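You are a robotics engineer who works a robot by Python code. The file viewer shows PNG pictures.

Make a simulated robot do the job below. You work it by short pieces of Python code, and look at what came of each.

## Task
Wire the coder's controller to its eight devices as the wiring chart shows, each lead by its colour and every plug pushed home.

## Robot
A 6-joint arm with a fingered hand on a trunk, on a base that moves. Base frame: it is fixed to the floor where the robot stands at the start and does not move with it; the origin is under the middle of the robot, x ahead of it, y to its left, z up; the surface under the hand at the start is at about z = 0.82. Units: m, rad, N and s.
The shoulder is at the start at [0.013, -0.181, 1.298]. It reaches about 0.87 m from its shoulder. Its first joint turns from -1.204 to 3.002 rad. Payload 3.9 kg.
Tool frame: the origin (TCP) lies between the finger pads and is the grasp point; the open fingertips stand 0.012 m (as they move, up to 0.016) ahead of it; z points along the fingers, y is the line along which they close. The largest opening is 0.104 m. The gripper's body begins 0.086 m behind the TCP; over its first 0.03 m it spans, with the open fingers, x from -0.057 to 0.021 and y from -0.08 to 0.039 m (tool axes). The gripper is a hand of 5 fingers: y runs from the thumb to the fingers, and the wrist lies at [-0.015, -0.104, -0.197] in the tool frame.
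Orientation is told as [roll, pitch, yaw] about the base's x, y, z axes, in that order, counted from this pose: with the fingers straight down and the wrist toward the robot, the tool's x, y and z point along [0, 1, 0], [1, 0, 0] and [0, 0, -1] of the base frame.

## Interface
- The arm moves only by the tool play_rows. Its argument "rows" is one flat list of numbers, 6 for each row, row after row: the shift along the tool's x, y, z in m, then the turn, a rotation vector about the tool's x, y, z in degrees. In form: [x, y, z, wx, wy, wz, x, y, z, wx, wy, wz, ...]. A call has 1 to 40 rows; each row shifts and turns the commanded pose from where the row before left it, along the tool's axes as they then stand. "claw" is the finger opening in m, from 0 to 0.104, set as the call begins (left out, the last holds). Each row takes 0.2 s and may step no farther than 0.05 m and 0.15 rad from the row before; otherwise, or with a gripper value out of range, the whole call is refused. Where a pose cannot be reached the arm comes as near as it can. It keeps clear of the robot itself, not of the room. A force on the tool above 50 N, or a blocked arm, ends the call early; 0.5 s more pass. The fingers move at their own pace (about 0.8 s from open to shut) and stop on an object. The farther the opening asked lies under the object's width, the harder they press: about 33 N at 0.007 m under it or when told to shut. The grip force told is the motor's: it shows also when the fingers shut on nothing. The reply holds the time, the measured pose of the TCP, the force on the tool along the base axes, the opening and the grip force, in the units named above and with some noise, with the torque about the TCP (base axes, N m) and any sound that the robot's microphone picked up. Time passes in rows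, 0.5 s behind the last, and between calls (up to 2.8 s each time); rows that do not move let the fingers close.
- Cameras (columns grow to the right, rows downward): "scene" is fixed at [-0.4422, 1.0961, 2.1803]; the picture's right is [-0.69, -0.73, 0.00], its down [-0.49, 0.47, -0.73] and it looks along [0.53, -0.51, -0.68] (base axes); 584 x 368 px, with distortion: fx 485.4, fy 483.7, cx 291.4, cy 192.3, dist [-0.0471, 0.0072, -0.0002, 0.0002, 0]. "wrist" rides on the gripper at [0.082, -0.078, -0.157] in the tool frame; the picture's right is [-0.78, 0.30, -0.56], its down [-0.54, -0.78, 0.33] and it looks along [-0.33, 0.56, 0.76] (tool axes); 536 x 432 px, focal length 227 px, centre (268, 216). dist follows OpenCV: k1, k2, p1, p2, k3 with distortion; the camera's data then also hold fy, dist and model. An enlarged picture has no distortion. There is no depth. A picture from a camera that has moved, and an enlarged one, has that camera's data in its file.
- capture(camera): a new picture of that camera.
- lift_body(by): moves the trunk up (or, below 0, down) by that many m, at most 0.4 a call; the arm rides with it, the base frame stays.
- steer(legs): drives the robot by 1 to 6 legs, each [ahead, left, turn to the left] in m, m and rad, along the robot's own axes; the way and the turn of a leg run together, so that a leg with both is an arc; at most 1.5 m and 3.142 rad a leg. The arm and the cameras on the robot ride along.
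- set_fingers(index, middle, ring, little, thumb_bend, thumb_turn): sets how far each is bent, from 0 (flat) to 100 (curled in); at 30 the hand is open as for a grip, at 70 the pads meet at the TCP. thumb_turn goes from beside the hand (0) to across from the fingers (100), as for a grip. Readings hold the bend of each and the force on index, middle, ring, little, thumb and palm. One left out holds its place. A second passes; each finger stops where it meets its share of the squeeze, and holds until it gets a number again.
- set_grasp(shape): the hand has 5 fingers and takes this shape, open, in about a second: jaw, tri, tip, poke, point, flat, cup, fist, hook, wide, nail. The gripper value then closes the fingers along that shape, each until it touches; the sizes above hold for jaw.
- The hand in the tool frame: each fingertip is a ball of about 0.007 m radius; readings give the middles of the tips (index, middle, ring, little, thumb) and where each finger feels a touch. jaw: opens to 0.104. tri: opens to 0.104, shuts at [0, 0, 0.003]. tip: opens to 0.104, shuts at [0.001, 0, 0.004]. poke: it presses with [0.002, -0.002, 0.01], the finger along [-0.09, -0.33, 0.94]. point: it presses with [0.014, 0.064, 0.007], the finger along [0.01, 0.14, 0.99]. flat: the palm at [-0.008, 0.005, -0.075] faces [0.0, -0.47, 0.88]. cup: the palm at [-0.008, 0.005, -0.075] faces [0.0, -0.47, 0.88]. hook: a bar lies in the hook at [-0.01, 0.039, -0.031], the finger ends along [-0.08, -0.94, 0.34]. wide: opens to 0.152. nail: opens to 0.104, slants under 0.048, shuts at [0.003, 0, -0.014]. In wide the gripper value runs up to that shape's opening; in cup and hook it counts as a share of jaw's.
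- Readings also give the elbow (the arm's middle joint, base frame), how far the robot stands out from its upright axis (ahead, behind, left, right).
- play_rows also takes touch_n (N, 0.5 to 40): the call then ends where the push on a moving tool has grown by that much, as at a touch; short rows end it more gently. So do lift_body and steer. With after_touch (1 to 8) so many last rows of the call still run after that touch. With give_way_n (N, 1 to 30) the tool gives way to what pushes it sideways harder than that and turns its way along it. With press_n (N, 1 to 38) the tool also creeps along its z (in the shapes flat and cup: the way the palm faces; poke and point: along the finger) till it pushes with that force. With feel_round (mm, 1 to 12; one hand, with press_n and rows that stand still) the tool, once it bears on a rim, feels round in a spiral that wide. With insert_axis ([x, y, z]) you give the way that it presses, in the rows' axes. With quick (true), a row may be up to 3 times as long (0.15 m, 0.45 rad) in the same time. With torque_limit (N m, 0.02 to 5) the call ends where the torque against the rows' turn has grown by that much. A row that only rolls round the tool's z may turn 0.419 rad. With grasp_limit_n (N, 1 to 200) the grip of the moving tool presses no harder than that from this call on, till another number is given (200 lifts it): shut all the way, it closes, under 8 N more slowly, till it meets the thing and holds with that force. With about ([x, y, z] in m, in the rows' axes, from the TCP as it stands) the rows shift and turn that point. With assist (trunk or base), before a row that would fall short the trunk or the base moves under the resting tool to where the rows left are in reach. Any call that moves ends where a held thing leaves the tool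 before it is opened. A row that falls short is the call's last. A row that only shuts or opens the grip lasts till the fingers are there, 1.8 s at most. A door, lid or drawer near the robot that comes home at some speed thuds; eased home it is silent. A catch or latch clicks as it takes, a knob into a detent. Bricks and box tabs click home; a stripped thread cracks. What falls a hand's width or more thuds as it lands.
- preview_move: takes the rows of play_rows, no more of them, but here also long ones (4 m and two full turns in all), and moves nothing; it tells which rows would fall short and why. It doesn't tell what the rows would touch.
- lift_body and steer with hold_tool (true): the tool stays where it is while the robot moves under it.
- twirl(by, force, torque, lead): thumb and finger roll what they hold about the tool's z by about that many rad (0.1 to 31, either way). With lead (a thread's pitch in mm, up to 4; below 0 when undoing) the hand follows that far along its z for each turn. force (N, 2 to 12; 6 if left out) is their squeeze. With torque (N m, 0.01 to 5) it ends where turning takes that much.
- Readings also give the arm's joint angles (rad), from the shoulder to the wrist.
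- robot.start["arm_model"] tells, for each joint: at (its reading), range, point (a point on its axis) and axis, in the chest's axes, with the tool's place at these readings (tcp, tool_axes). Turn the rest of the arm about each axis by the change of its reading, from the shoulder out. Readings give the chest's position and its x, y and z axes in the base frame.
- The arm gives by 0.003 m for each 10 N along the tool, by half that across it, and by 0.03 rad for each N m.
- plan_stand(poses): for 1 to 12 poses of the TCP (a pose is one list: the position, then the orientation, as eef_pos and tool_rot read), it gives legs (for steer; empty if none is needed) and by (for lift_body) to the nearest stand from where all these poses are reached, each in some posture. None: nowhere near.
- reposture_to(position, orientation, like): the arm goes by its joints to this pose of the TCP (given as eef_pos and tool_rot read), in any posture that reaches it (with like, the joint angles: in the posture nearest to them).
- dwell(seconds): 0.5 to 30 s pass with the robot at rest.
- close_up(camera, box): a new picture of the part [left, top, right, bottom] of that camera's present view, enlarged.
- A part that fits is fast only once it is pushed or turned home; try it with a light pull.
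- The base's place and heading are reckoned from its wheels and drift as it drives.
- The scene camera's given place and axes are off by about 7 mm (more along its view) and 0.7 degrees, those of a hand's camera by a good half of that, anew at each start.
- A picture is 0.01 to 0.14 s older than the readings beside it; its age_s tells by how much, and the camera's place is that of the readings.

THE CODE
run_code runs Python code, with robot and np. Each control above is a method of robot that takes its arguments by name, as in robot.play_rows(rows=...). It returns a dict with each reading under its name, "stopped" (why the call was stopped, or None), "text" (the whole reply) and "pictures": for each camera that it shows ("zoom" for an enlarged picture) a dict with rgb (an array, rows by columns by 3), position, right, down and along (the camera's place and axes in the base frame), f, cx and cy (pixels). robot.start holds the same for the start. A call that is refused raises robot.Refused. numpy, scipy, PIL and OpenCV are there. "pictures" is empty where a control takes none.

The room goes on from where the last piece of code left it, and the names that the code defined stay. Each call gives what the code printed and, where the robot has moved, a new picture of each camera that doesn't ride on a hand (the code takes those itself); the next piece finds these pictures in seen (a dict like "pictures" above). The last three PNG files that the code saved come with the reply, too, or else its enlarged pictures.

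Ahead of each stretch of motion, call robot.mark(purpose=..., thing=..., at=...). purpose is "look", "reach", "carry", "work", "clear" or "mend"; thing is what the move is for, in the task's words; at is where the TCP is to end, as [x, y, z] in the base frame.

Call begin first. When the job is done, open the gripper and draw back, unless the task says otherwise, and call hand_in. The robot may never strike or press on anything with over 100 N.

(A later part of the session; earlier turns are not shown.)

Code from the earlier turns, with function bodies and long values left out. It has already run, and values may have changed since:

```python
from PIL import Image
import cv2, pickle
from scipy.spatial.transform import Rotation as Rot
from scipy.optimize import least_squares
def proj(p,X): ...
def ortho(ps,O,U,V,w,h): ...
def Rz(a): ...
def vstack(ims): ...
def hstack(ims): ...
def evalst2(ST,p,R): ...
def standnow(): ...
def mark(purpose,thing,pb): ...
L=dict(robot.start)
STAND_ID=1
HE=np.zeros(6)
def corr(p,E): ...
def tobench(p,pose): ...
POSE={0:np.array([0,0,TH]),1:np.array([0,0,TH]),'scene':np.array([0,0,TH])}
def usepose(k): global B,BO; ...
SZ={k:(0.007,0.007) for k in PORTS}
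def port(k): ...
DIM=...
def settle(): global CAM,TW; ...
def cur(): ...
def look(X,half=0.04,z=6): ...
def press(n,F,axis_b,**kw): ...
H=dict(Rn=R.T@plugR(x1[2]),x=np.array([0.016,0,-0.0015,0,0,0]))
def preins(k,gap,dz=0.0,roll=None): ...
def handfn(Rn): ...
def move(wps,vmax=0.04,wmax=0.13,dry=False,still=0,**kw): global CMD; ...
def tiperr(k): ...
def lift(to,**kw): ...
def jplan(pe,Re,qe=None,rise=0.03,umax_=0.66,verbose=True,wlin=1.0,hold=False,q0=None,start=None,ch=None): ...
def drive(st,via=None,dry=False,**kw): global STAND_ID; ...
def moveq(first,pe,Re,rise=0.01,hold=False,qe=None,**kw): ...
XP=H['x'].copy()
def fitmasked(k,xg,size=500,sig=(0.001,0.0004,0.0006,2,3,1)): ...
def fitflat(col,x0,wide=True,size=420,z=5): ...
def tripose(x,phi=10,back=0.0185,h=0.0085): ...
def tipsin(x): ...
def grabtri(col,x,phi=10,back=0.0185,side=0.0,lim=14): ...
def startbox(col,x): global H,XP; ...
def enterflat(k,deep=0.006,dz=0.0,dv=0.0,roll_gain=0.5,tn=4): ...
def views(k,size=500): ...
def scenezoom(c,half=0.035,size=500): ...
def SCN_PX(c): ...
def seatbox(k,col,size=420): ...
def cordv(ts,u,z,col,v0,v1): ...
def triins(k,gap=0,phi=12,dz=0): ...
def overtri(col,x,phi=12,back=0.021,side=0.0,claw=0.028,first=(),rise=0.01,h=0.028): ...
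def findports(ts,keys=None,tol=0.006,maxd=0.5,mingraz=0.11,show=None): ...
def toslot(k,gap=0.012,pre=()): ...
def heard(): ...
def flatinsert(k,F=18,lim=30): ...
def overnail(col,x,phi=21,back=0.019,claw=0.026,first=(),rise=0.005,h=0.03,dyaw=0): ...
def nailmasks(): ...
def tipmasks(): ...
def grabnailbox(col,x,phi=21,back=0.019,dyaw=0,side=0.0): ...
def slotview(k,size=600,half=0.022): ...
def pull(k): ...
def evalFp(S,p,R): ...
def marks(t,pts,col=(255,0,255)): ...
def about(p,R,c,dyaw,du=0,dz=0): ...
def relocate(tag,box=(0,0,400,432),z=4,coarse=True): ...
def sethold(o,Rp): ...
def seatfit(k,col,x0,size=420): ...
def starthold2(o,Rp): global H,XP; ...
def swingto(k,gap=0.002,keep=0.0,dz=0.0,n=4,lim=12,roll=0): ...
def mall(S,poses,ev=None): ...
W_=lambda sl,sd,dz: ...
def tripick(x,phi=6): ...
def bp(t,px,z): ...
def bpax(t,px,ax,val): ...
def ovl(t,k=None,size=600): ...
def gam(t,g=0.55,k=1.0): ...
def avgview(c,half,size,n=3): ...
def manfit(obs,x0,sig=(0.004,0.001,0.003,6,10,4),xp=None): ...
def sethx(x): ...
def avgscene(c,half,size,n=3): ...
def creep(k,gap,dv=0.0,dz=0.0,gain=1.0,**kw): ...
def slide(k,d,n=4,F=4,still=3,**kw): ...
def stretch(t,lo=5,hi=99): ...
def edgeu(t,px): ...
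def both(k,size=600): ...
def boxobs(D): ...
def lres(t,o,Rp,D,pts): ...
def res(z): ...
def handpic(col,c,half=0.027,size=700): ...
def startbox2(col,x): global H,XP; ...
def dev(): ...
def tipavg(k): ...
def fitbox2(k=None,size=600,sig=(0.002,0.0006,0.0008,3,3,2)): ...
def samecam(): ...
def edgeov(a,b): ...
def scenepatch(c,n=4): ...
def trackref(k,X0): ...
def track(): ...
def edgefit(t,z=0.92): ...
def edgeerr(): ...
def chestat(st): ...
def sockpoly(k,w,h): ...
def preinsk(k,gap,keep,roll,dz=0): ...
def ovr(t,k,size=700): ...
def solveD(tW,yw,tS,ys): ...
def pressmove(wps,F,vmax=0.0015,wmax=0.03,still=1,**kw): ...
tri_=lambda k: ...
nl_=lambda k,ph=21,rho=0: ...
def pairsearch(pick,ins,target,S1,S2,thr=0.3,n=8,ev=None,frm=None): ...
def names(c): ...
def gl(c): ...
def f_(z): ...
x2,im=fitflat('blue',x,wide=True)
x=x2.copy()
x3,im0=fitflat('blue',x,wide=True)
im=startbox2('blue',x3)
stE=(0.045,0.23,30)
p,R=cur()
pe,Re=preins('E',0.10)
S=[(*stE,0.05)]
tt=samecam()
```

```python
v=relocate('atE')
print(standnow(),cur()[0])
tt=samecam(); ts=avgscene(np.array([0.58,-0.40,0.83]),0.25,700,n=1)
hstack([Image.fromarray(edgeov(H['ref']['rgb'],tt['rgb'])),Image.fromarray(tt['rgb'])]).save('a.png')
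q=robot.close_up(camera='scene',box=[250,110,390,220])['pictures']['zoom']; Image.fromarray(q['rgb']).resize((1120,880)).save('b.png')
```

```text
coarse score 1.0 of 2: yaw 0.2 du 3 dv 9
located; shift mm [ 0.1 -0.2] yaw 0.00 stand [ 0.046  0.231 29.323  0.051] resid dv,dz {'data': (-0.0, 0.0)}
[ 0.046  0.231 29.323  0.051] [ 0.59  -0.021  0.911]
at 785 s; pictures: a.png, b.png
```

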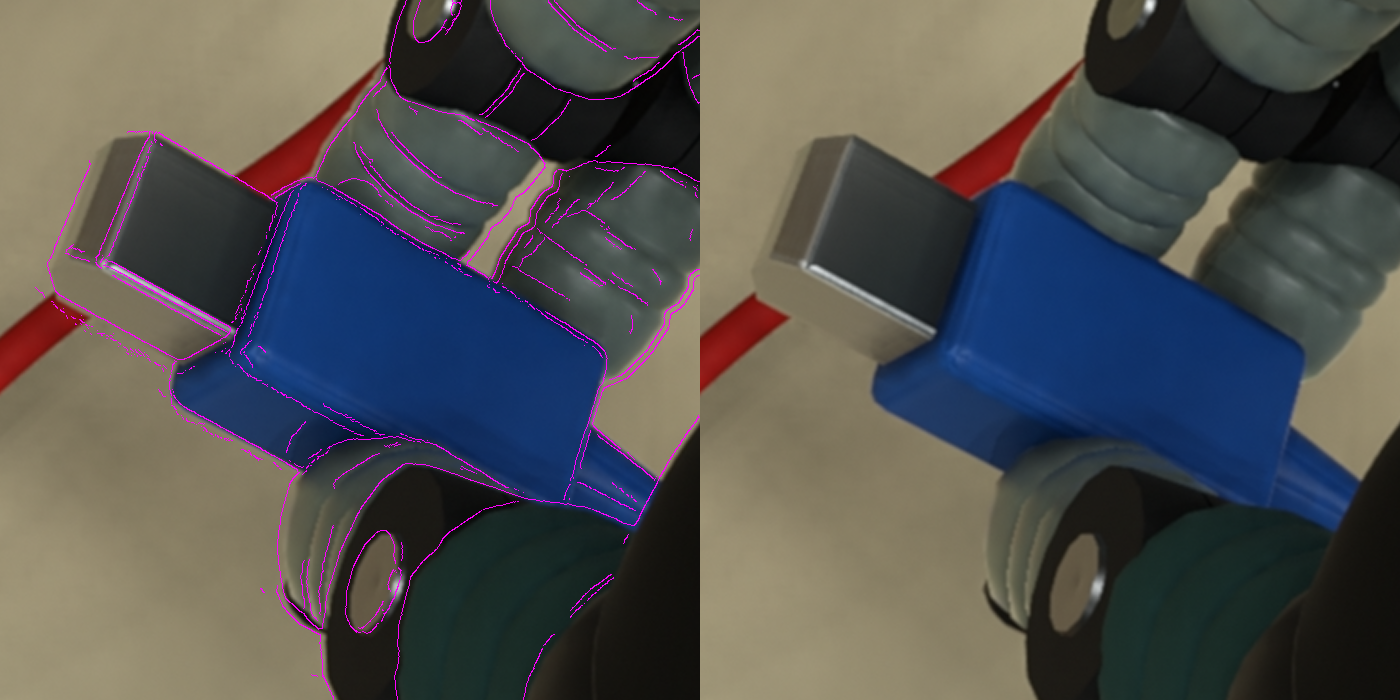

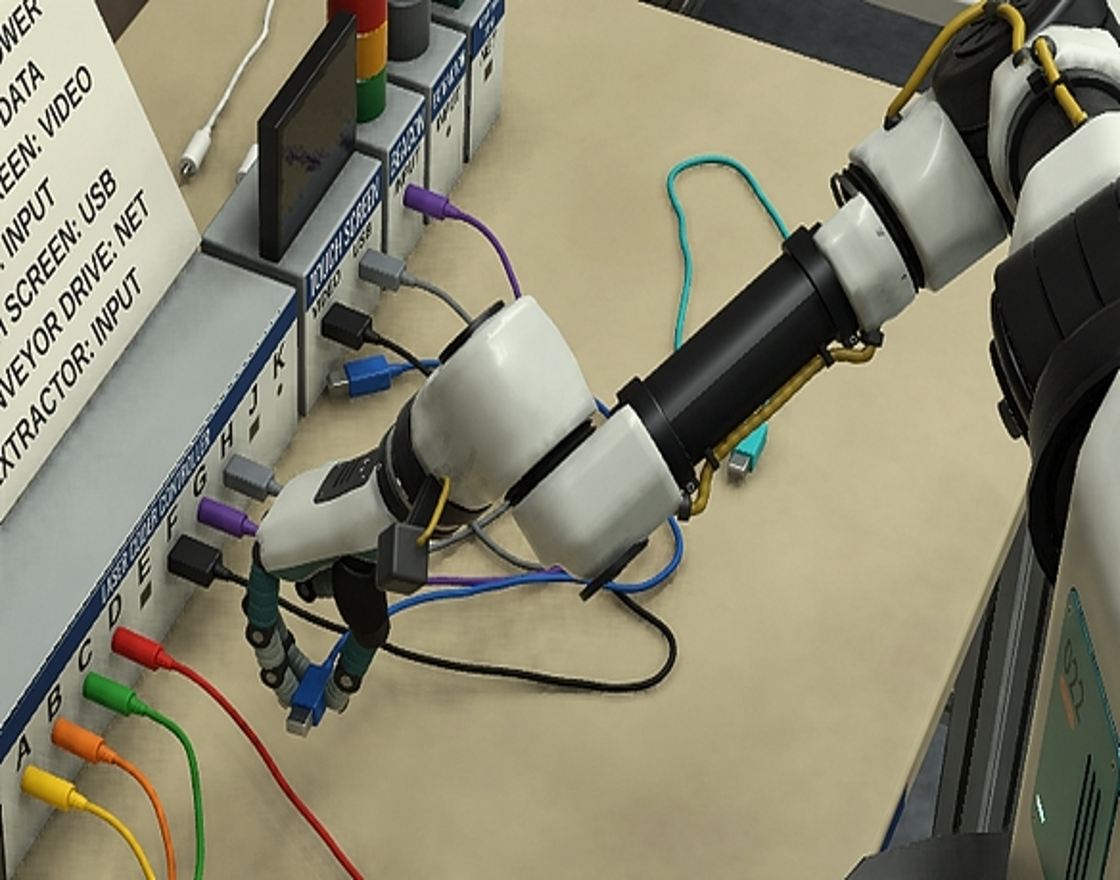

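```python
p,R=cur(); o=p+R@H['o']; Rp=R@H['R']; c=o+Rp@np.array([-0.015,-0.005,0.012])
tW=avgview(c,0.045,800,n=2); tS=avgscene(c,0.045,800,n=3)
hstack([Image.fromarray(tW['rgb']),Image.fromarray(tS['rgb'])]).save('a.png')
print([((p+R@np.array(L['fingertips'][k])-o)@Rp*1000).round(1) for k in range(5)], L['bend'])
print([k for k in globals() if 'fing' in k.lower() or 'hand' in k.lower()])
```

```text
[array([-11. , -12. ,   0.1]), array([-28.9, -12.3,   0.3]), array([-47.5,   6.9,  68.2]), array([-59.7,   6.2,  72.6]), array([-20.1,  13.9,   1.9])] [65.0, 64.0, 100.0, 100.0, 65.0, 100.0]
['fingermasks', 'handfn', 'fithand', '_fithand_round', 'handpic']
at 785 s; pictures: a.png
```

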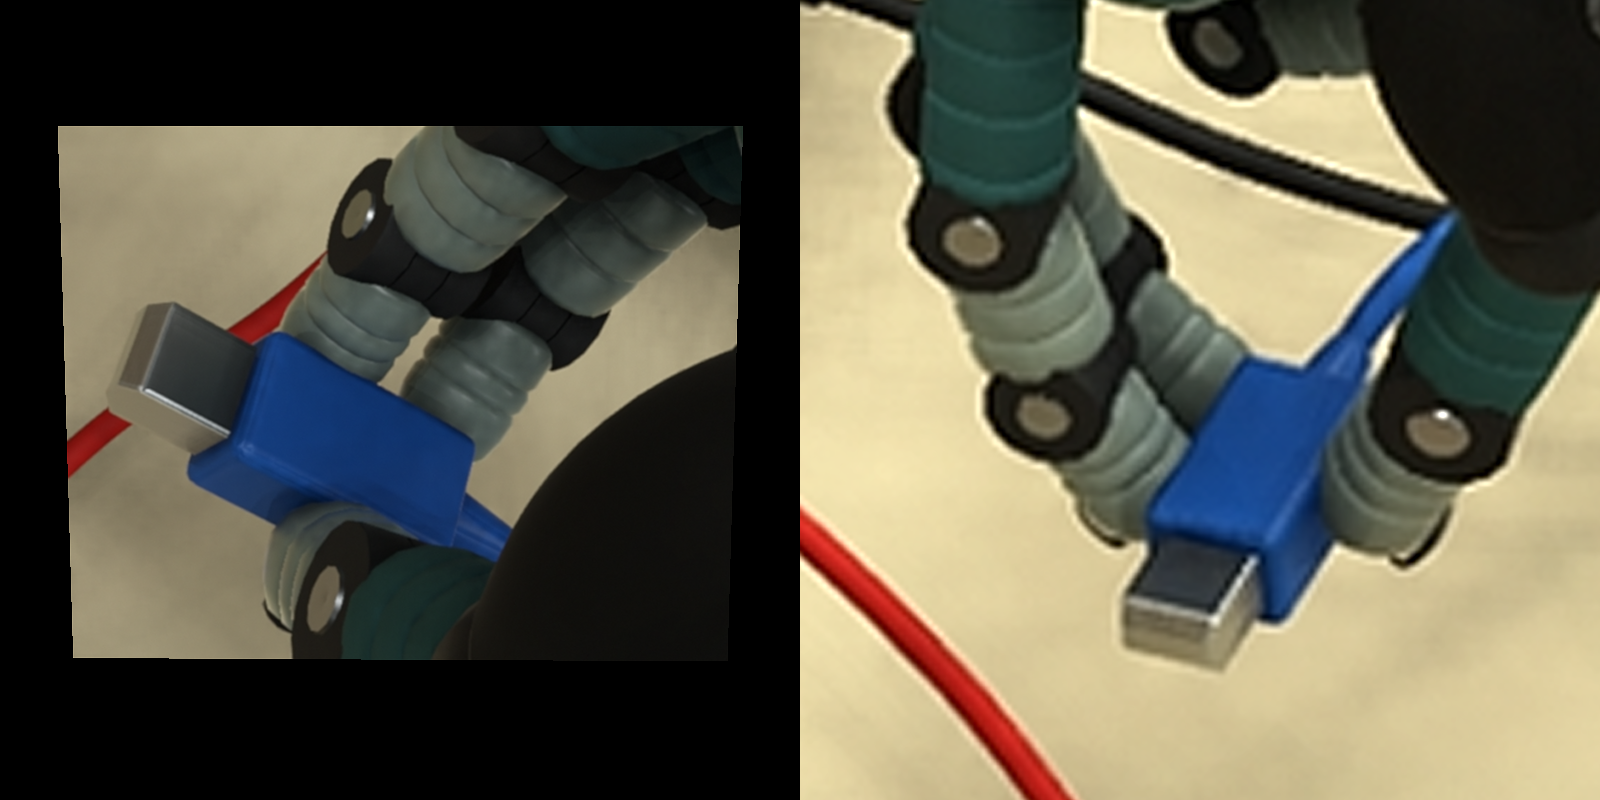

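```python
def ray(t,px):
    d=t['along']+t['right']*(px[0]-t['cx'])/t['f']+t['down']*(px[1]-t['cy'])/t['f']; return t['position'],d/np.linalg.norm(d)
def tri2(a,b):
    M=sum(np.eye(3)-np.outer(d,d) for o_,d in (a,b)); y=sum((np.eye(3)-np.outer(d,d))@o_ for o_,d in (a,b)); X=np.linalg.solve(M,y); return X,np.linalg.norm(np.cross(X-a[0],a[1]))
Xc=o+Rp@np.array([0.0108,0.0055,0.0038]); print(proj(tW,Xc),proj(tS,Xc)); dS=proj(tS,Xc)-np.array([418,617])
for nm,a,b in (('idx dip',(358,212),(247,418)),('thumb ip',(324,598),(637,435)),('corner',(141,388),(418,617))):
    X,e=tri2(ray(tW,a),ray(tS,np.array(b)+dS)); print(nm,((X-o)@Rp*1000).round(1),round(e*1000,2))
print((tS['position']-o)@Rp)
for nm,b in (('idx pip',(172,242)),('idx dip bottom',(230,463)),('idx dip outer',(185,410)),('nail',(285,525))):
    oo,dd=ray(tS,np.array(b)+dS); oo=(oo-o)@Rp; dd=dd@Rp
    for xx in (-0.004,-0.011): print(nm,xx,((oo+dd*(xx-oo[0])/dd[0])*1000).round(1))
```

```text
[140.15  387.274] [389.602 623.333]
idx dip [ -1.3 -21.3  14.2] 0.38
thumb ip [-11.3  22.5  19.1] 0.06
corner [10.6  5.4  3.6] 0.01
[1.21  0.574 1.274]
idx pip -0.004 [ -4.  -31.1  34.6]
idx pip -0.011 [-11.  -34.6  27.5]
idx dip bottom -0.004 [ -4.  -24.6   3.2]
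idx dip bottom -0.011 [-11.  -28.1  -4.1]
idx dip outer -0.004 [ -4.  -30.1   9.3]
idx dip outer -0.011 [-11.  -33.6   2. ]
nail -0.004 [ -4.  -17.9  -3.9]
nail -0.011 [-11.  -21.4 -11.2]
at 785 s; pictures: none, as the robot has not moved
```

```python
def rolled(p,R,k,rho,d=(0,0,0)):
    Q=Rot.from_rotvec([np.radians(rho),0,0]).as_matrix(); a=port(k); return a+Q@(p-a)+np.array(d),Q@R
s=standnow(); S=[tuple(s)]
for g in (0.10,0.06,0.0,-0.0128):
    print(g,mall(S,[preins('E',g)],evalst2),mall(S,[rolled(*preins('E',g),'E',-12)],evalst2))
p1,R1=preins('E',0.085,dz=0.025)
wp=jplan(p1,R1,rise=0.0,hold=True); move(wp,dry=True)
print(np.round([w[0] for w in wp],3))
```

```text
0.1 [0.217] [0.225]
0.06 [0.297] [0.314]
0.0 [0.443] [0.262]
-0.0128 [0.312] [0.093]
jplan qe [ 0.17  0.53  1.43 -0.09 -1.84  1.93] min sv 0.036 flips 0 elbow 1.07 col 0.18 max tilt 2
[[0.59, -0.021, 0.911], [0.595, -0.031, 0.909], [0.598, -0.035, 0.906], [0.605, -0.046, 0.905], [0.608, -0.054, 0.905], [0.612, -0.061, 0.902], [0.617, -0.069, 0.9]]
path n 14 margin 0.16 err 0.0000 elbow z 1.071 maxdq 0.12 qend [ 0.17  0.53  1.43 -0.09 -1.84  1.93]
every row is in reach
[[ 0.593 -0.026  0.911]
 [ 0.595 -0.029  0.91 ]
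 [ 0.595 -0.03   0.91 ]
 [ 0.595 -0.031  0.909]
 [ 0.596 -0.031  0.908]
 [ 0.597 -0.033  0.907]
 [ 0.599 -0.036  0.906]
 [ 0.601 -0.039  0.905]
 [ 0.603 -0.043  0.905]
 [ 0.605 -0.046  0.905]
 [ 0.606 -0.049  0.905]
 [ 0.607 -0.052  0.905]
 [ 0.608 -0.053  0.905]
 [ 0.609 -0.055  0.904]
 [ 0.61  -0.056  0.904]
 [ 0.611 -0.059  0.903]
 [ 0.613 -0.062  0.901]
 [ 0.615 -0.065  0.9  ]
 [ 0.616 -0.068  0.9  ]
 [ 0.617 -0.069  0.9  ]]
at 785 s; pictures: scene
```

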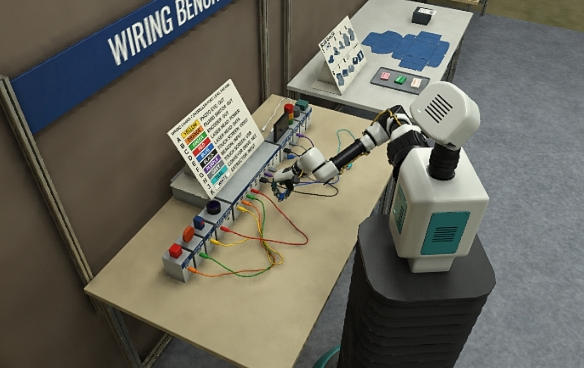

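```python
for lf in (0.05,0.0,-0.05,-0.1,-0.15):
    S=[(s[0],s[1],s[2],lf)]
    print(lf,[mall(S,[preins('E',g)],evalst2)[0].round(2) for g in (0.085,0.04,0,-0.0128)],[mall(S,[rolled(*preins('E',g),'E',-12)],evalst2)[0].round(2) for g in (-0.005,-0.0128,-0.018)],evalst2(S,*rolled(*preins('E',-0.0128),'E',-12))[1].round(2))
```

```text
0.05 [np.float64(0.24), np.float64(0.34), np.float64(0.45), np.float64(0.32)] [np.float64(0.21), np.float64(0.1), np.float64(0.01)] [[ 0.72  0.39  0.    0.45 -0.55 -1.42  1.96]]
0.0 [np.float64(0.1), np.float64(0.2), np.float64(0.32), np.float64(0.37)] [np.float64(0.37), np.float64(0.39), np.float64(0.34)] [[ 0.64  0.42  0.    0.74 -0.5  -1.6   1.84]]
-0.05 [np.float64(-1.0), np.float64(0.07), np.float64(0.19), np.float64(0.23)] [np.float64(0.24), np.float64(0.27), np.float64(0.29)] [[ 0.63  0.45  0.    0.92 -0.48 -1.74  1.75]]
-0.1 [np.float64(-1.0), np.float64(-1.0), np.float64(0.07), np.float64(0.11)] [np.float64(0.14), np.float64(0.16), np.float64(0.18)] [[ 0.65  0.48  0.    1.03 -0.48 -1.84  1.66]]
-0.15 [np.float64(-1.0), np.float64(-1.0), np.float64(-1.0), np.float64(0.02)] [np.float64(0.05), np.float64(0.08), np.float64(0.09)] [[ 0.7   0.51  0.    1.1  -0.5  -1.93  1.57]]
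at 785 s; pictures: none, as the robot has not moved
```

```python
p1,R1=preins('E',0.075,dz=0.026)
moveq([],p1,R1,rise=0.0,hold=True,vmax=0.02,wmax=0.11)
lift(0.026)
Image.fromarray(CAM['rgb']).resize((1072,864)).save('a.png')
```

```text
jplan qe [ 0.2   0.53  1.39 -0.1  -1.83  1.91] min sv 0.036 flips 0 elbow 1.07 col 0.18 max tilt 2
[[0.59, -0.021, 0.911], [0.597, -0.03, 0.91], [0.602, -0.035, 0.906], [0.61, -0.046, 0.905], [0.615, -0.054, 0.905], [0.621, -0.061, 0.903], [0.627, -0.069, 0.901]]
t 789.1 stop None tcp [626.2 -70.1 900.3] rd-cam [ 0.4 -1.9  1.2] F [-0.3 -0.1  0. ] w 0.0118 g 24.5 ff 12.8 22.6
    ['touch: [[0.0103, 0.0103, 0.0038], [-0.008, 0.0111, 0.004], -, -, [0.0005, -0.0069, 0.0022]]']
    miss mm [-1.  -0.8 -0.4] deg [0.32 0.01 0.01] margin 0.18
t 790.1 stop None tcp [627.4 -68.7 876.8] rd-cam [ 0.5 -2.9  2.1] F [-0.6 -0.5  0. ] w 0.0118 g 24.0 ff 12.9 22.5
    ['touch: [[0.0109, 0.01, 0.0026], [-0.0081, 0.0108, 0.0042], -, -, [0.0015, -0.007, 0.0024]]']
at 790 s; pictures: scene, a.png
```

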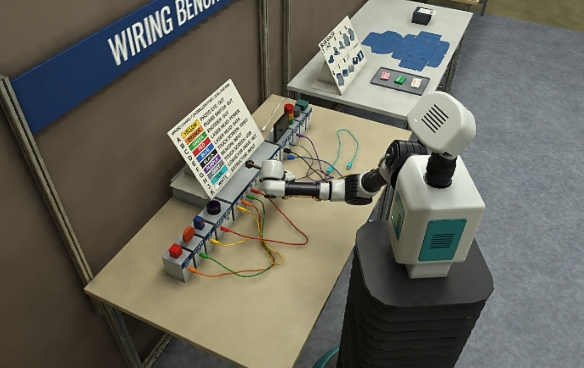

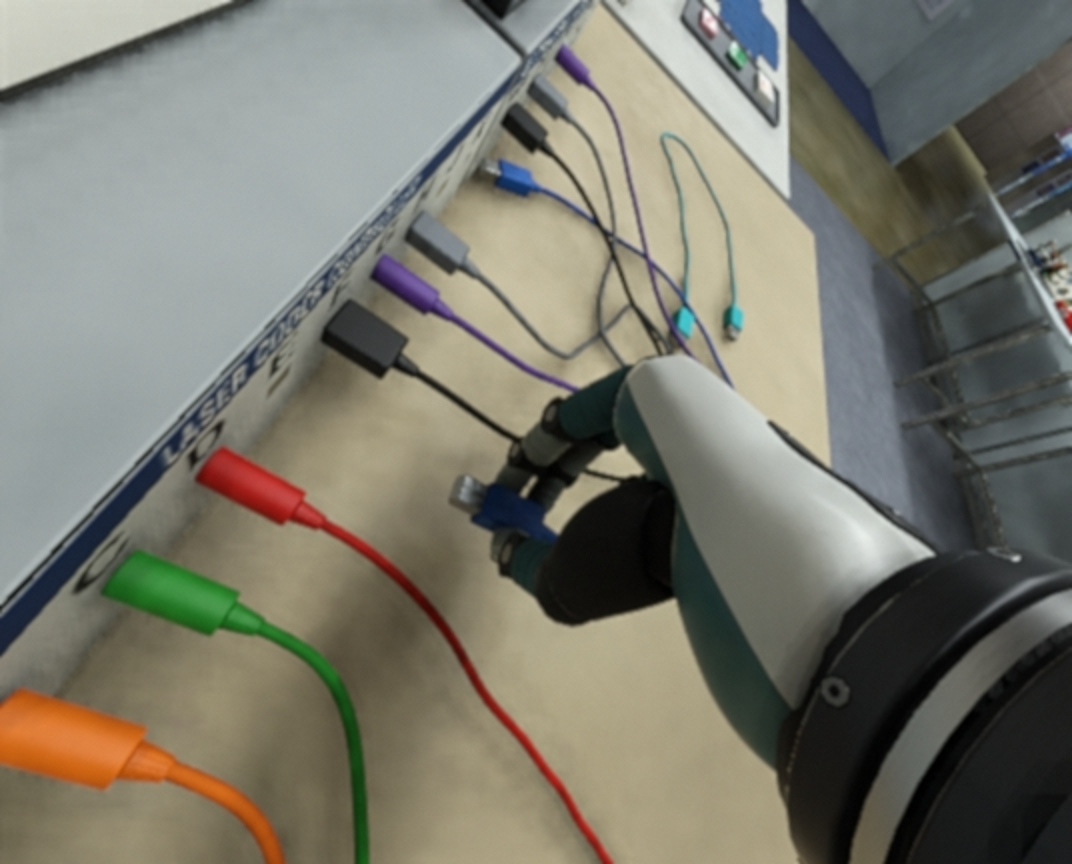

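```python
v=relocate('atE2',coarse=False); tiperr('E'); print(dev())
tt=samecam(); hstack([Image.fromarray(edgeov(H['ref']['rgb'],tt['rgb'])),Image.fromarray(CAM['rgb']).resize((868,700))]).save('a.png')
```

```text
no sockets in view
tip - socket mm [-74.8   0.6   2.1] yaw,pitch,roll [0.  0.1 0.3]
[-0.    -0.     0.001]
at 790 s; pictures: a.png
```

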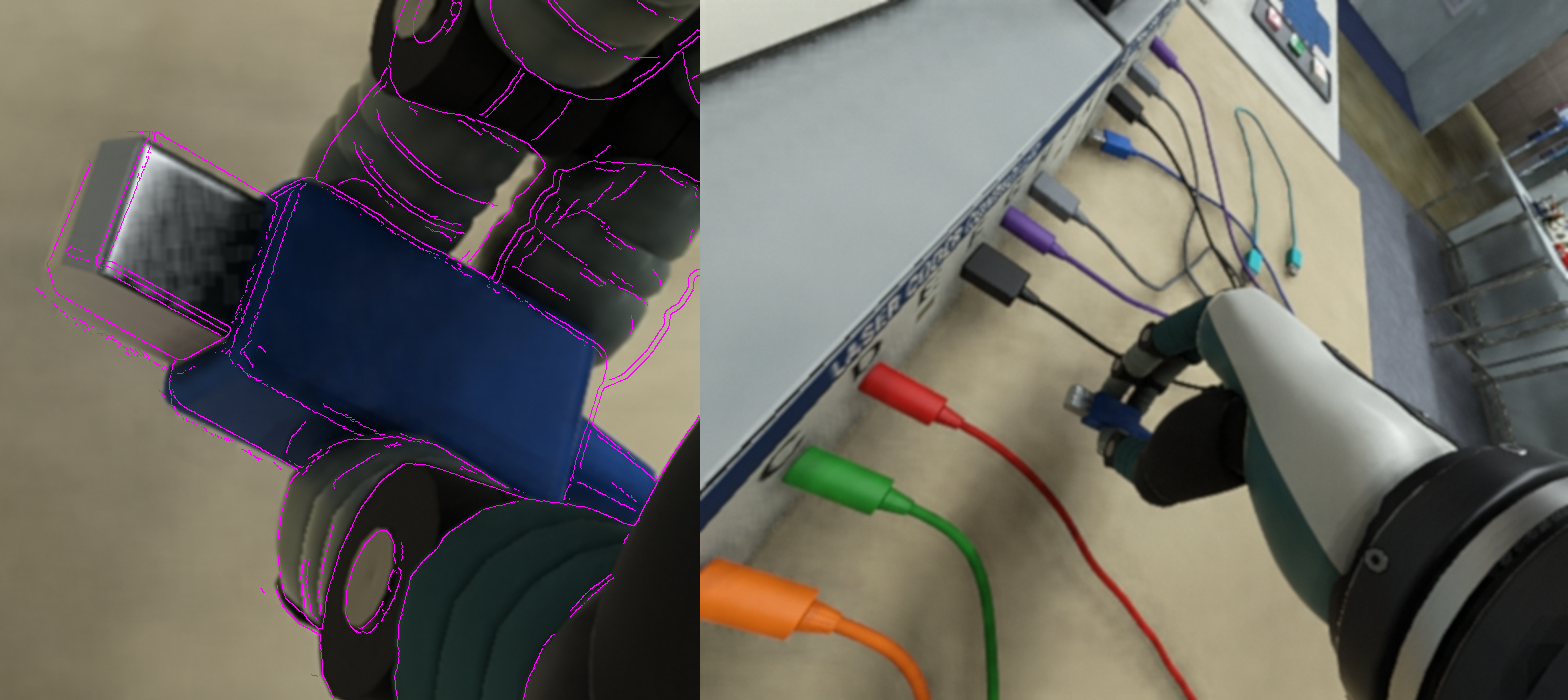

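```python
def drawp(t,polys,size=None):
    im=np.ascontiguousarray(t['rgb']).copy()
    for X,c in polys: cv2.polylines(im,[np.int32(np.round(proj(t,np.array(X))*8))],True,c,1,cv2.LINE_AA,3)
    im=Image.fromarray(im); return im if size is None else im.resize((size,size))
tE=stretch(avgview(port('E'),0.02,700,n=3),1,99.5)
tS=stretch(avgscene(port('E')+[-0.02,0,0],0.06,700,n=3),1,99.5)
print(SZ['E'],edgeerr())
hstack([drawp(tE,[(sockpoly('E',0.0132,0.009),(0,255,255))]),ovl(tS,'E',700)]).save('a.png')
```

```text
(0.013, 0.009) (np.float64(0.0025999999999991134), np.float64(-0.24898652998858437))
at 790 s; pictures: a.png
```

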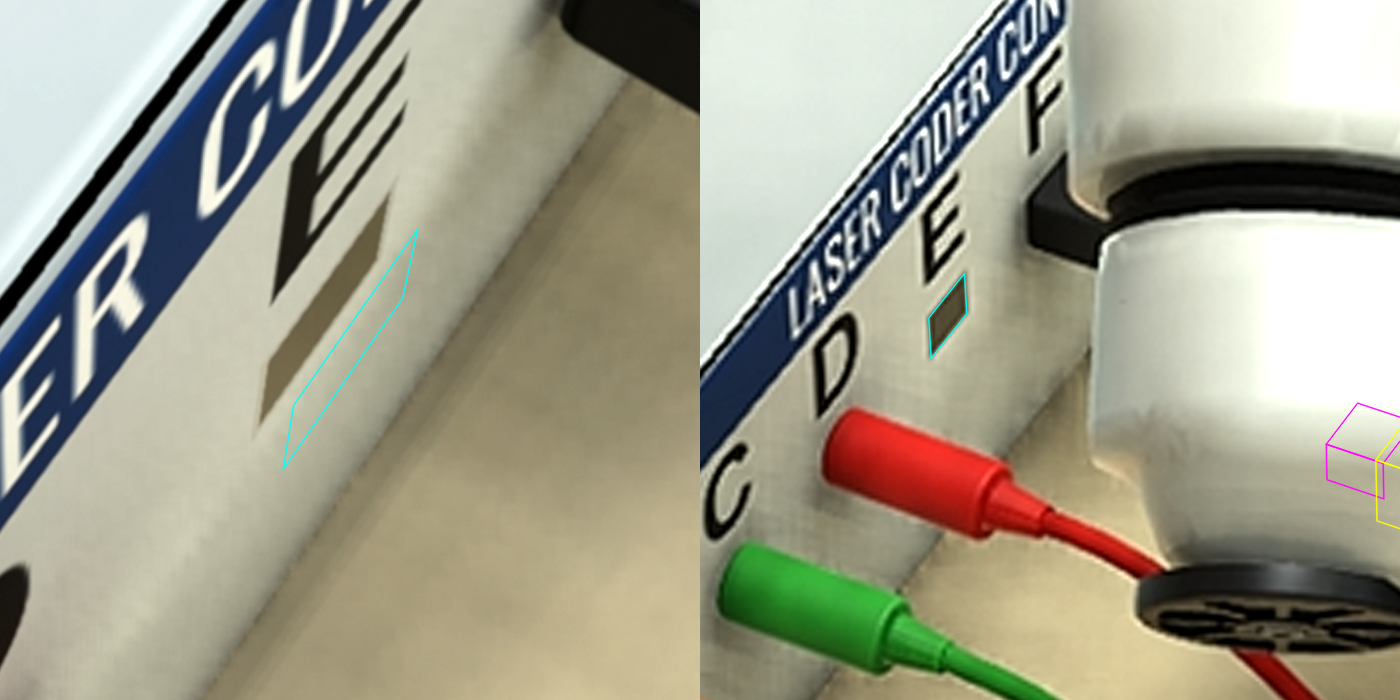

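```python
COLOF=dict(A='yellow',B='orange',C='green',D='red',E='blue',F='black',G='purple',H='grey',J='teal',K='white',guard='orange',enc='green',photo='yellow',power='red',data='blue',video='black',usb='grey',beacon='purple',extr='white',conv='teal')
def planeview(k,u0=-0.04,u1=0.01,hv=0.025,s=0.0001,n=2):
    """wrist picture laid on the plane z=ZP round port k: columns = -u, rows = v falling upward"""
    P=port(k); o=P+[u1,-hv,0]; W=int((u1-u0)/s); Hh=int(2*hv/s)
    ims=[ortho([look(P+[-0.015,0,0],z=4)],o,np.array([-s,0,0]),np.array([0,s,0]),W,Hh) for _ in range(n)]
    return np.mean(ims,0).astype(np.uint8)
ks=['B','C','D','E','F','G','H','J']
PV={k:planeview(k,hv=0.02,u0=-0.035,u1=0.008) for k in ks}
def tile(k):
    im=PV[k].copy(); im=np.clip(im*1.3,0,255).astype(np.uint8); cv2.line(im,(80,0),(80,399),(255,0,255),1); cv2.line(im,(0,200),(429,200),(255,0,255),1); cv2.putText(im,k,(380,30),0,1,(0,0,0),2); return Image.fromarray(im)
vstack([hstack([tile(k) for k in ks[:4]]),hstack([tile(k) for k in ks[4:]])]).save('a.png'); print(tE['position'])
```

```text
[0.704 0.006 1.045]
at 790 s; pictures: a.png
```

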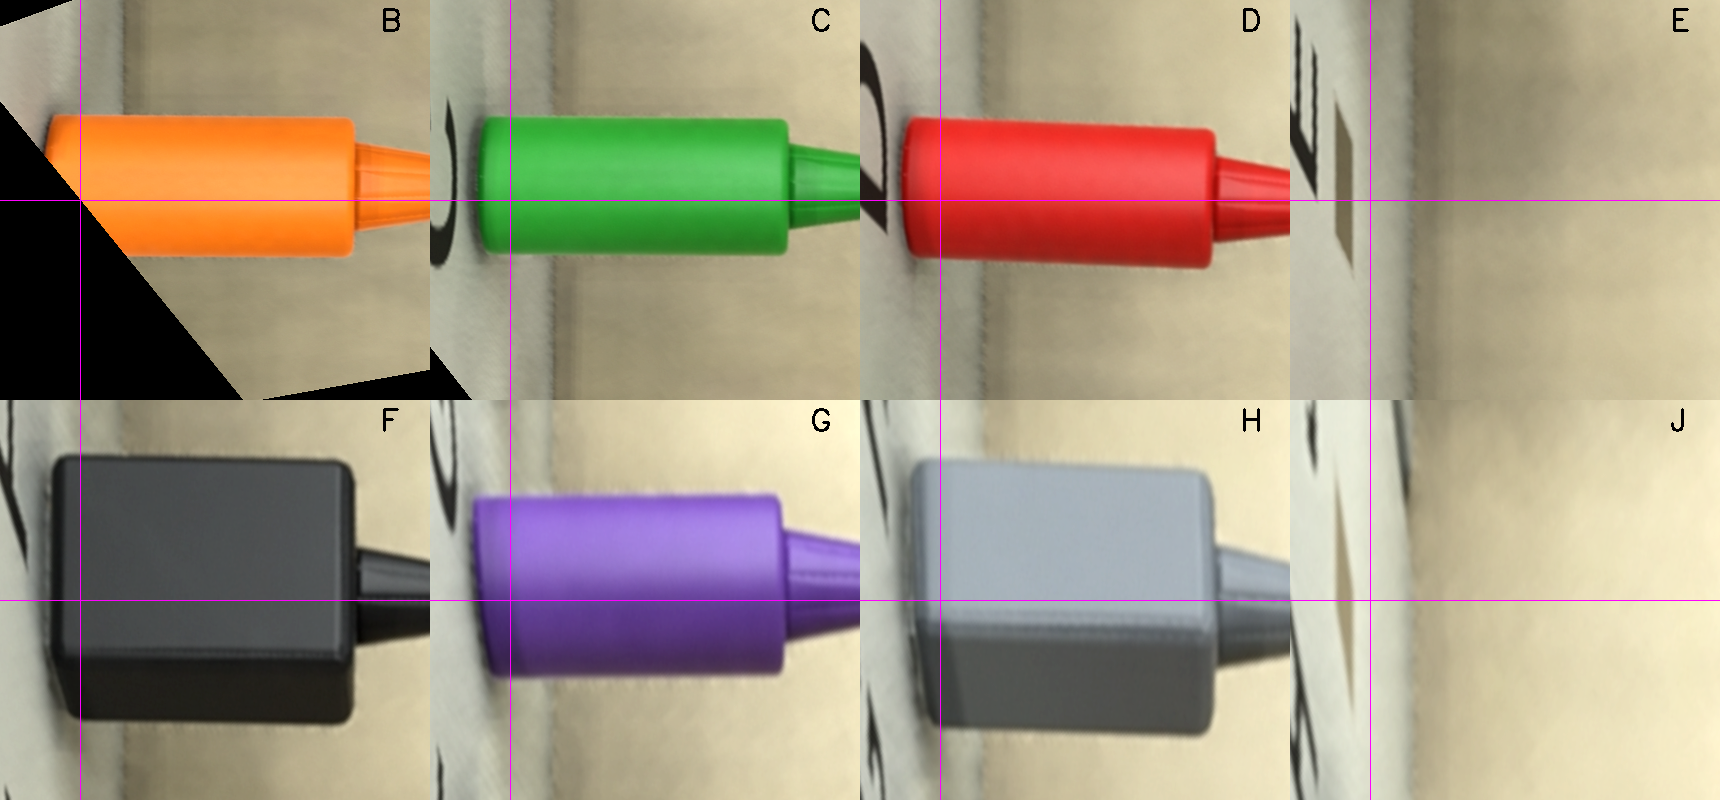

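```python
def shiftpose(du,dv):
    """the real bench appears at (du,dv) from where the model has it"""
    P=POSE[STAND_ID]; P[:2]+=(Rz(P[2])@np.array([du,dv,0]))[:2]; usepose(STAND_ID)
shiftpose(0.0026,-0.0018); settle()
tE=stretch(avgview(port('E'),0.02,700,n=3),1,99.5); print(edgeerr()); tiperr('E')
p,R=cur(); c=p+R@H['o']-0.009*(R@H['R'])[:,0]; tW=gam(avgview(c,0.027,700,n=3),0.6)
im=fitbox2(size=700); tiperr('E')
hstack([drawp(tE,[(sockpoly('E',0.0132,0.009),(0,255,255))]),im]).save('a.png'); Image.fromarray(tW['rgb']).save('b.png')
```

```text
(np.float64(-5.684341886080802e-16), np.float64(-0.26975449839583376))
tip - socket mm [-77.4   2.4   2.1] yaw,pitch,roll [0.  0.1 0.3]
in hand: ahead,left,up mm [19.4 -1.3 -1.2] yaw,pitch,roll [ 0.6 -5.7 -1.1] n 60 good 43 rms 0.17 ['tipfar', 'tipnear', 'tipfront', 'front', 'near']
tip - socket mm [-78.3   2.6  -0.8] yaw,pitch,roll [ 0.6 -5.6 -0.7]
at 790 s; pictures: a.png, b.png
```

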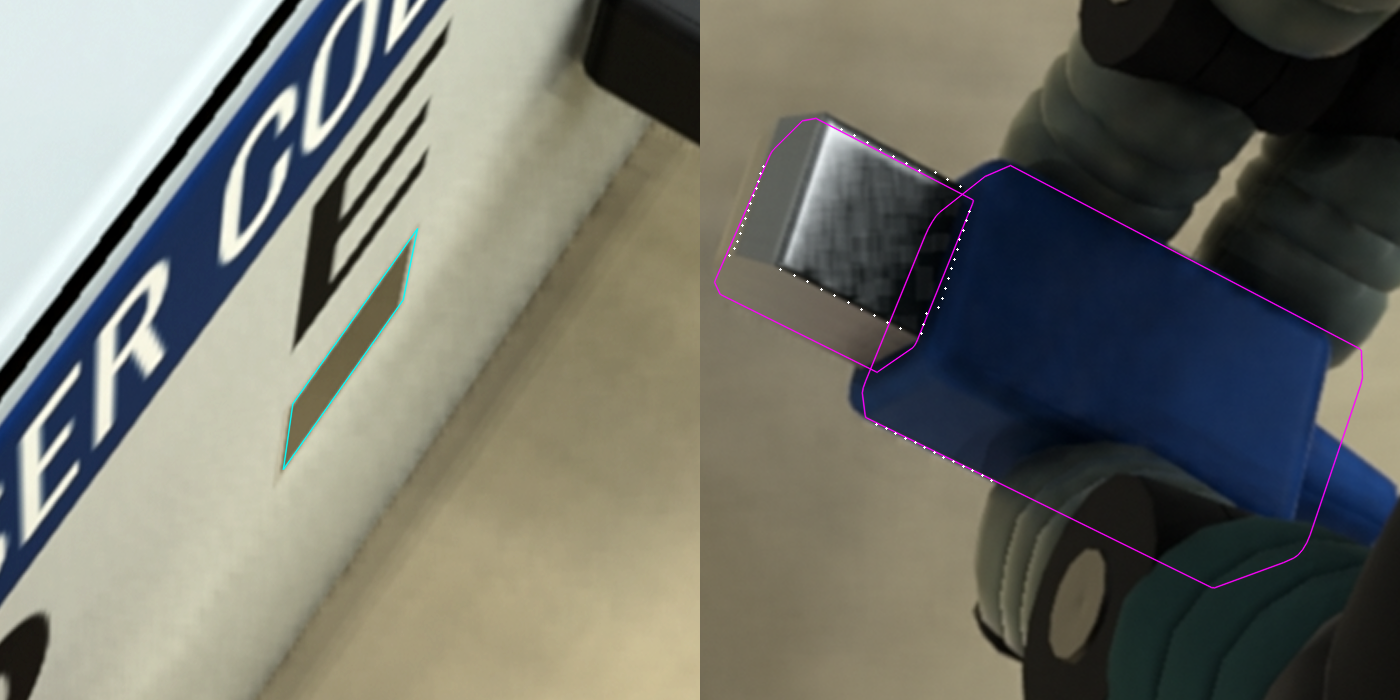

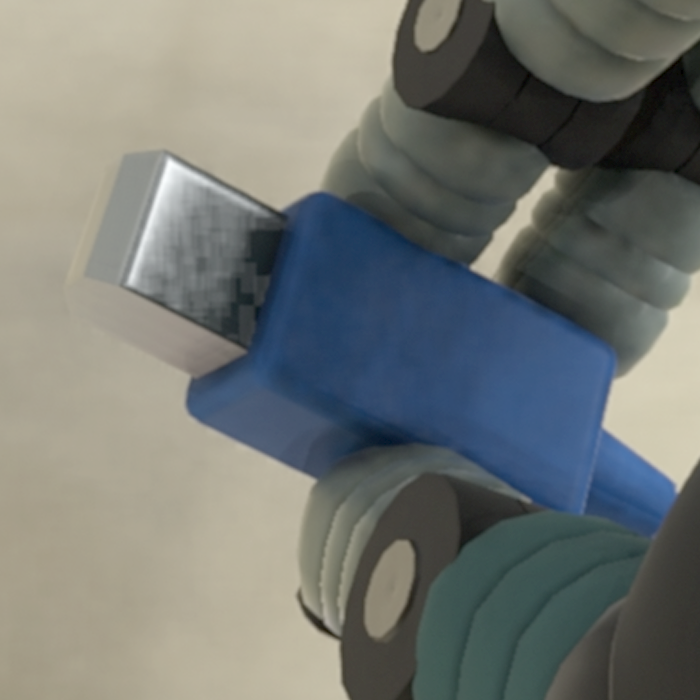

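```python
sethx(XP); tt=samecam()
def grid(a,box,z=2,g=0.7):
    a=(255*(a/255.)**g).astype(np.uint8); x0,y0,x1,y1=box; im=np.array(Image.fromarray(a[y0:y1,x0:x1]).resize(((x1-x0)*z,(y1-y0)*z),Image.BICUBIC))
    for X in range((x0//50+1)*50,x1,50):
        for Y in range((y0//50+1)*50,y1,50): cv2.circle(im,((X-x0)*z+z//2,(Y-y0)*z+z//2),1,(255,0,0),-1)
    return Image.fromarray(im)
grid(H['ref']['rgb'],(0,100,700,550)).save('a.png'); grid(tt['rgb'],(0,100,700,550)).save('b.png')
```

```text
at 790 s; pictures: a.png, b.png
```

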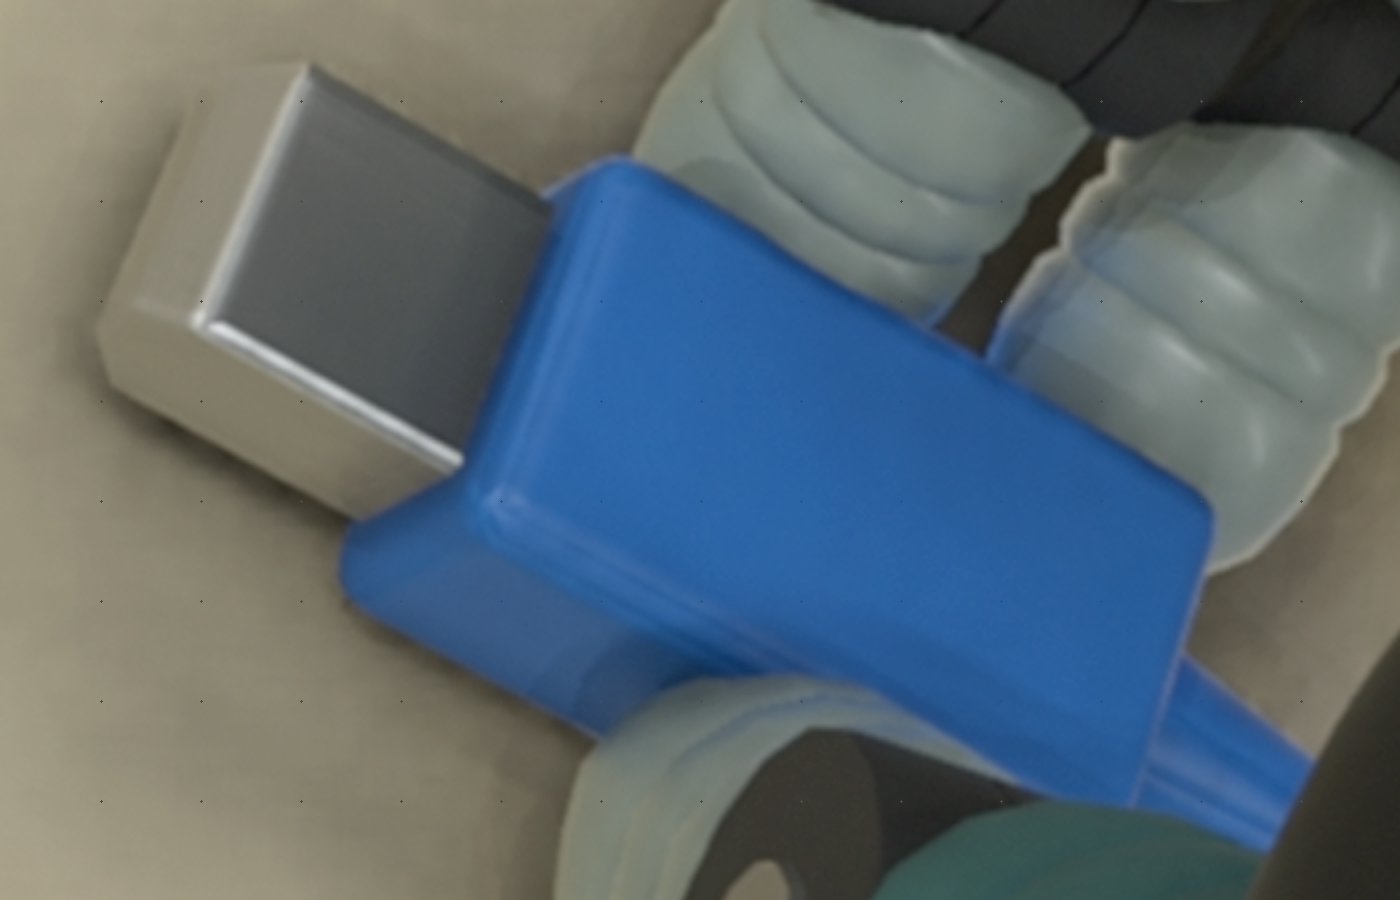

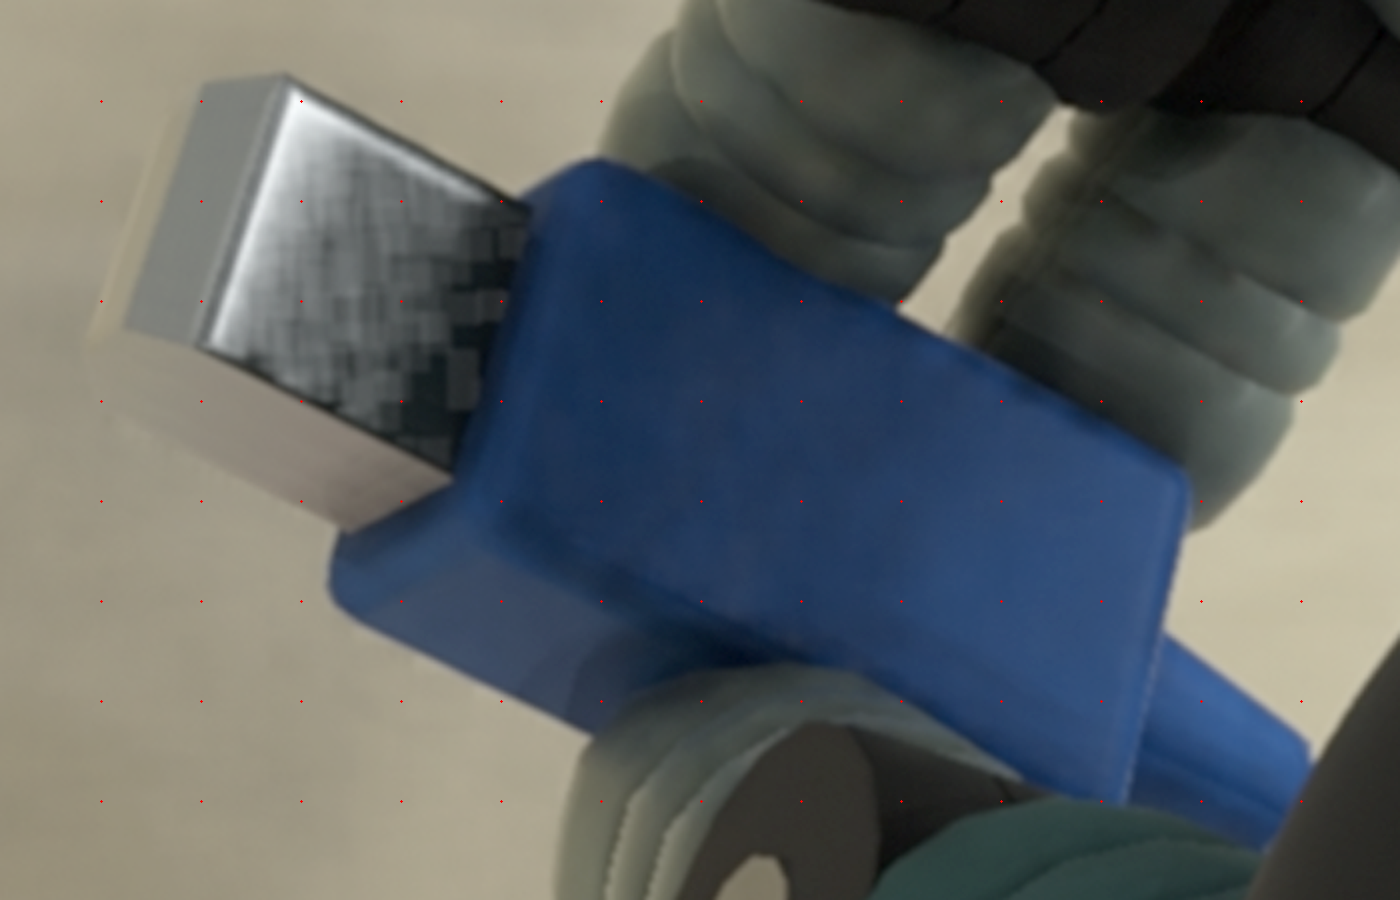

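```python
def relfit(tt,cor,z=2,sig=(0.002,0.001,0.0005,5,5,2)):
    fn,mid=handfn(H['Rn']); o0,R0_=fn(XP)
    X=np.array([c[0] for c in cor])/1000; dpx=np.array([np.subtract(c[2],c[1]) for c in cor])/z; P0=proj(tt,X@R0_.T+o0)
    def res(x):
        o,Rq=fn(x); return np.r_[((proj(tt,X@Rq.T+o)-P0-dpx)/1.5).ravel(),(x-XP)/np.array(sig)]
    so=least_squares(res,XP,x_scale='jac'); C=np.linalg.inv(so.jac.T@so.jac)
    print('delta',((so.x-XP)*[1000,1000,1000,1,1,1]).round(1),'sd',(np.sqrt(np.diag(C))*[1000,1000,1000,1,1,1]).round(1),'res',so.fun.round(1)); return so.x
cor=[((10.8,-5.8,4.05),(307,63),(285,72)),((10.8,5.8,4.05),(198,325),(197,347)),((0,-5.8,4.05),(553,205),(531,207)),((0,5.8,4.05),(462,470),(453,479)),((0,5.8,-4.05),(355,520),(343,533)),
((-0.8,-7.6,6.2),(620,157),(595,160)),((-0.6,7.8,-6.3),(340,578),(328,588)),((-29.7,-7.8,6.3),(1213,515),(1190,485)),((-30,4,6.3),(1140,778),(1133,752)),((12.8,5,-3.2),(97,330),(88,340))]
xn=relfit(tt,cor); sethx(xn); tiperr('E'); print(L['fingertips'],H['mid'])
ovl(gam(tt,0.6),size=800).save('a.png')
```

```text
delta [ 0.5 -0.5 -0.5  3.   2.2  1.1] sd [0.2 0.2 0.3 0.2 0.5 0.6] res [ 0.1  0.6 -1.6 -1.   0.7 -0.3  1.7 -0.3 -0.1 -1.7  1.6 -1.2  0.1 -0.5 -0.1  0.6 -0.2  0.5 -2.   3.3  0.2 -0.5 -1.1  0.6  0.4  0.5]
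tip - socket mm [-76.8   3.7   2.8] yaw,pitch,roll [3.  2.3 1.4]
[[0.0094, 0.013, 0.0039], [-0.0083, 0.0151, 0.004], [-0.0251, -0.0047, -0.065], [-0.0371, -0.004, -0.0698], [0.0003, -0.0108, 0.0022]] [-0.     0.001  0.003]
at 790 s; pictures: a.png
```

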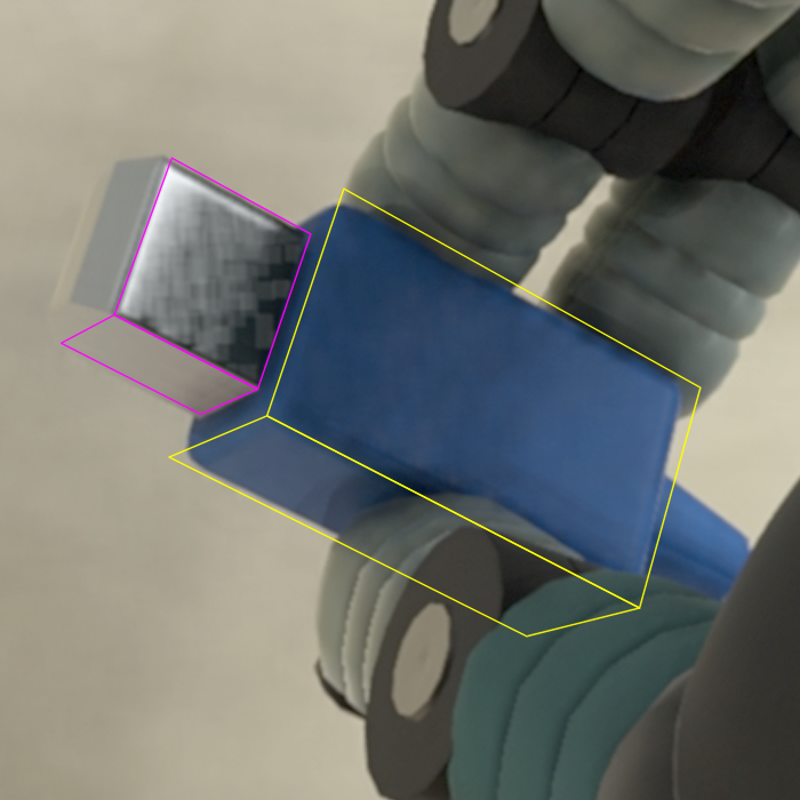

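```python
def vedges(k,us=(-0.027,-0.019),hv=0.024,guess=None,w=0.002,show=False):
    P=port(k); s_=0.0001; o=P+[us[1],-hv,0]; W=int((us[1]-us[0])/s_); Hh=int(2*hv/s_)
    im=np.mean([ortho([look(P+[-0.022,0,0],z=4)],o,np.array([-s_,0,0]),np.array([0,s_,0]),W,Hh) for _ in range(2)],0).astype(np.float32); pr=im.mean(1)
    df=pr[6:]-pr[:-6]; q=np.abs(df.mean(1))+2*np.linalg.norm(df-df.mean(1,keepdims=True),axis=1); vv=(np.arange(len(q))+3)*s_-hv
    cam=tobench(corr(CAM,HE),POSE[STAND_ID])['position']; tn=(P[1]-cam[1])/(cam[2]-P[2]); D=DIM[COLOF[k]]
    half=D['w']/2*np.hypot(1,tn) if D['kind']=='round' else D['w']/2+abs(tn)*D['h']/2-0.0005
    out=[]
    for sg in (-1,1):
        g=sg*half+(0 if guess is None else guess); m=np.abs(vv-g)<w; j=np.where(m)[0][q[m].argmax()]; ww=np.maximum(q[j-4:j+5]-q[j]*0.6,0); out.append((vv[j-4:j+5]@ww)/ww.sum()-sg*half)
    return np.array(out),tn
VREF={}
for k in 'BCDFGH':
    VREF[k]=vedges(k); print(k,(VREF[k][0]*1000).round(2),round(VREF[k][1],2))
mark('work','blue lead plug into controller port E',preins('E',-0.0128)[0])
p1,R1=preins('E',0.045,dz=0.001); p2,R2=preins('E',0.012)
move([(p1,R1,0.015),(p2,R2,0.01)],wmax=0.06,still=1); settle(); tiperr('E'); print(edgeerr(),dev())
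for k in 'BCDFGH':
    try: e,tn=vedges(k); print(k,((e-VREF[k][0])*1000).round(2),round(tn,2))
    except Exception as ex: print(k,'x')
tt=samecam()
hstack([ovl(gam(tt,0.6),'E',size=700),Image.fromarray(CAM['rgb']).resize((868,700))]).save('a.png')
```

```text
B [0.44 0.44] 0.19
C [0.45 0.37] -0.03
D [1.45 1.33] -0.24
F [1.44 0.31] -0.66
G [0.34 0.22] -0.88
H [-1.18  0.17] -1.09
t 792.6 stop None tcp [688.8 -70.3 875.8] rd-cam [ 0.7 -1.5 -0.6] F [-0.5  0.3 -0.7] w 0.0117 g 24.0 ff 13.8 22.5
    ['touch: [[0.0105, 0.01, 0.0035], [-0.0077, 0.0099, 0.0041], -, -, [0.0023, -0.0072, 0.0022]]']
    miss mm [-1.1 -1.6  0.5] deg [-0.08  0.25 -0.07] margin 0.18
tip - socket mm [-13.1  -1.7   0.3] yaw,pitch,roll [-0.1 -0.3 -0.1]
(np.float64(-0.0009000000000005457), np.float64(0.34981606468852844)) [-0.  0. -0.]
B [-1.59 -2.72] 0.21
C [-1.85 -1.84] -0.01
D [-2.27 -2.08] -0.23
F [-3.09 -2.49] -0.67
G [-2.52 -2.49] -0.89
H [ 0.85 -2.42] -1.11
at 793 s; pictures: scene, a.png
```

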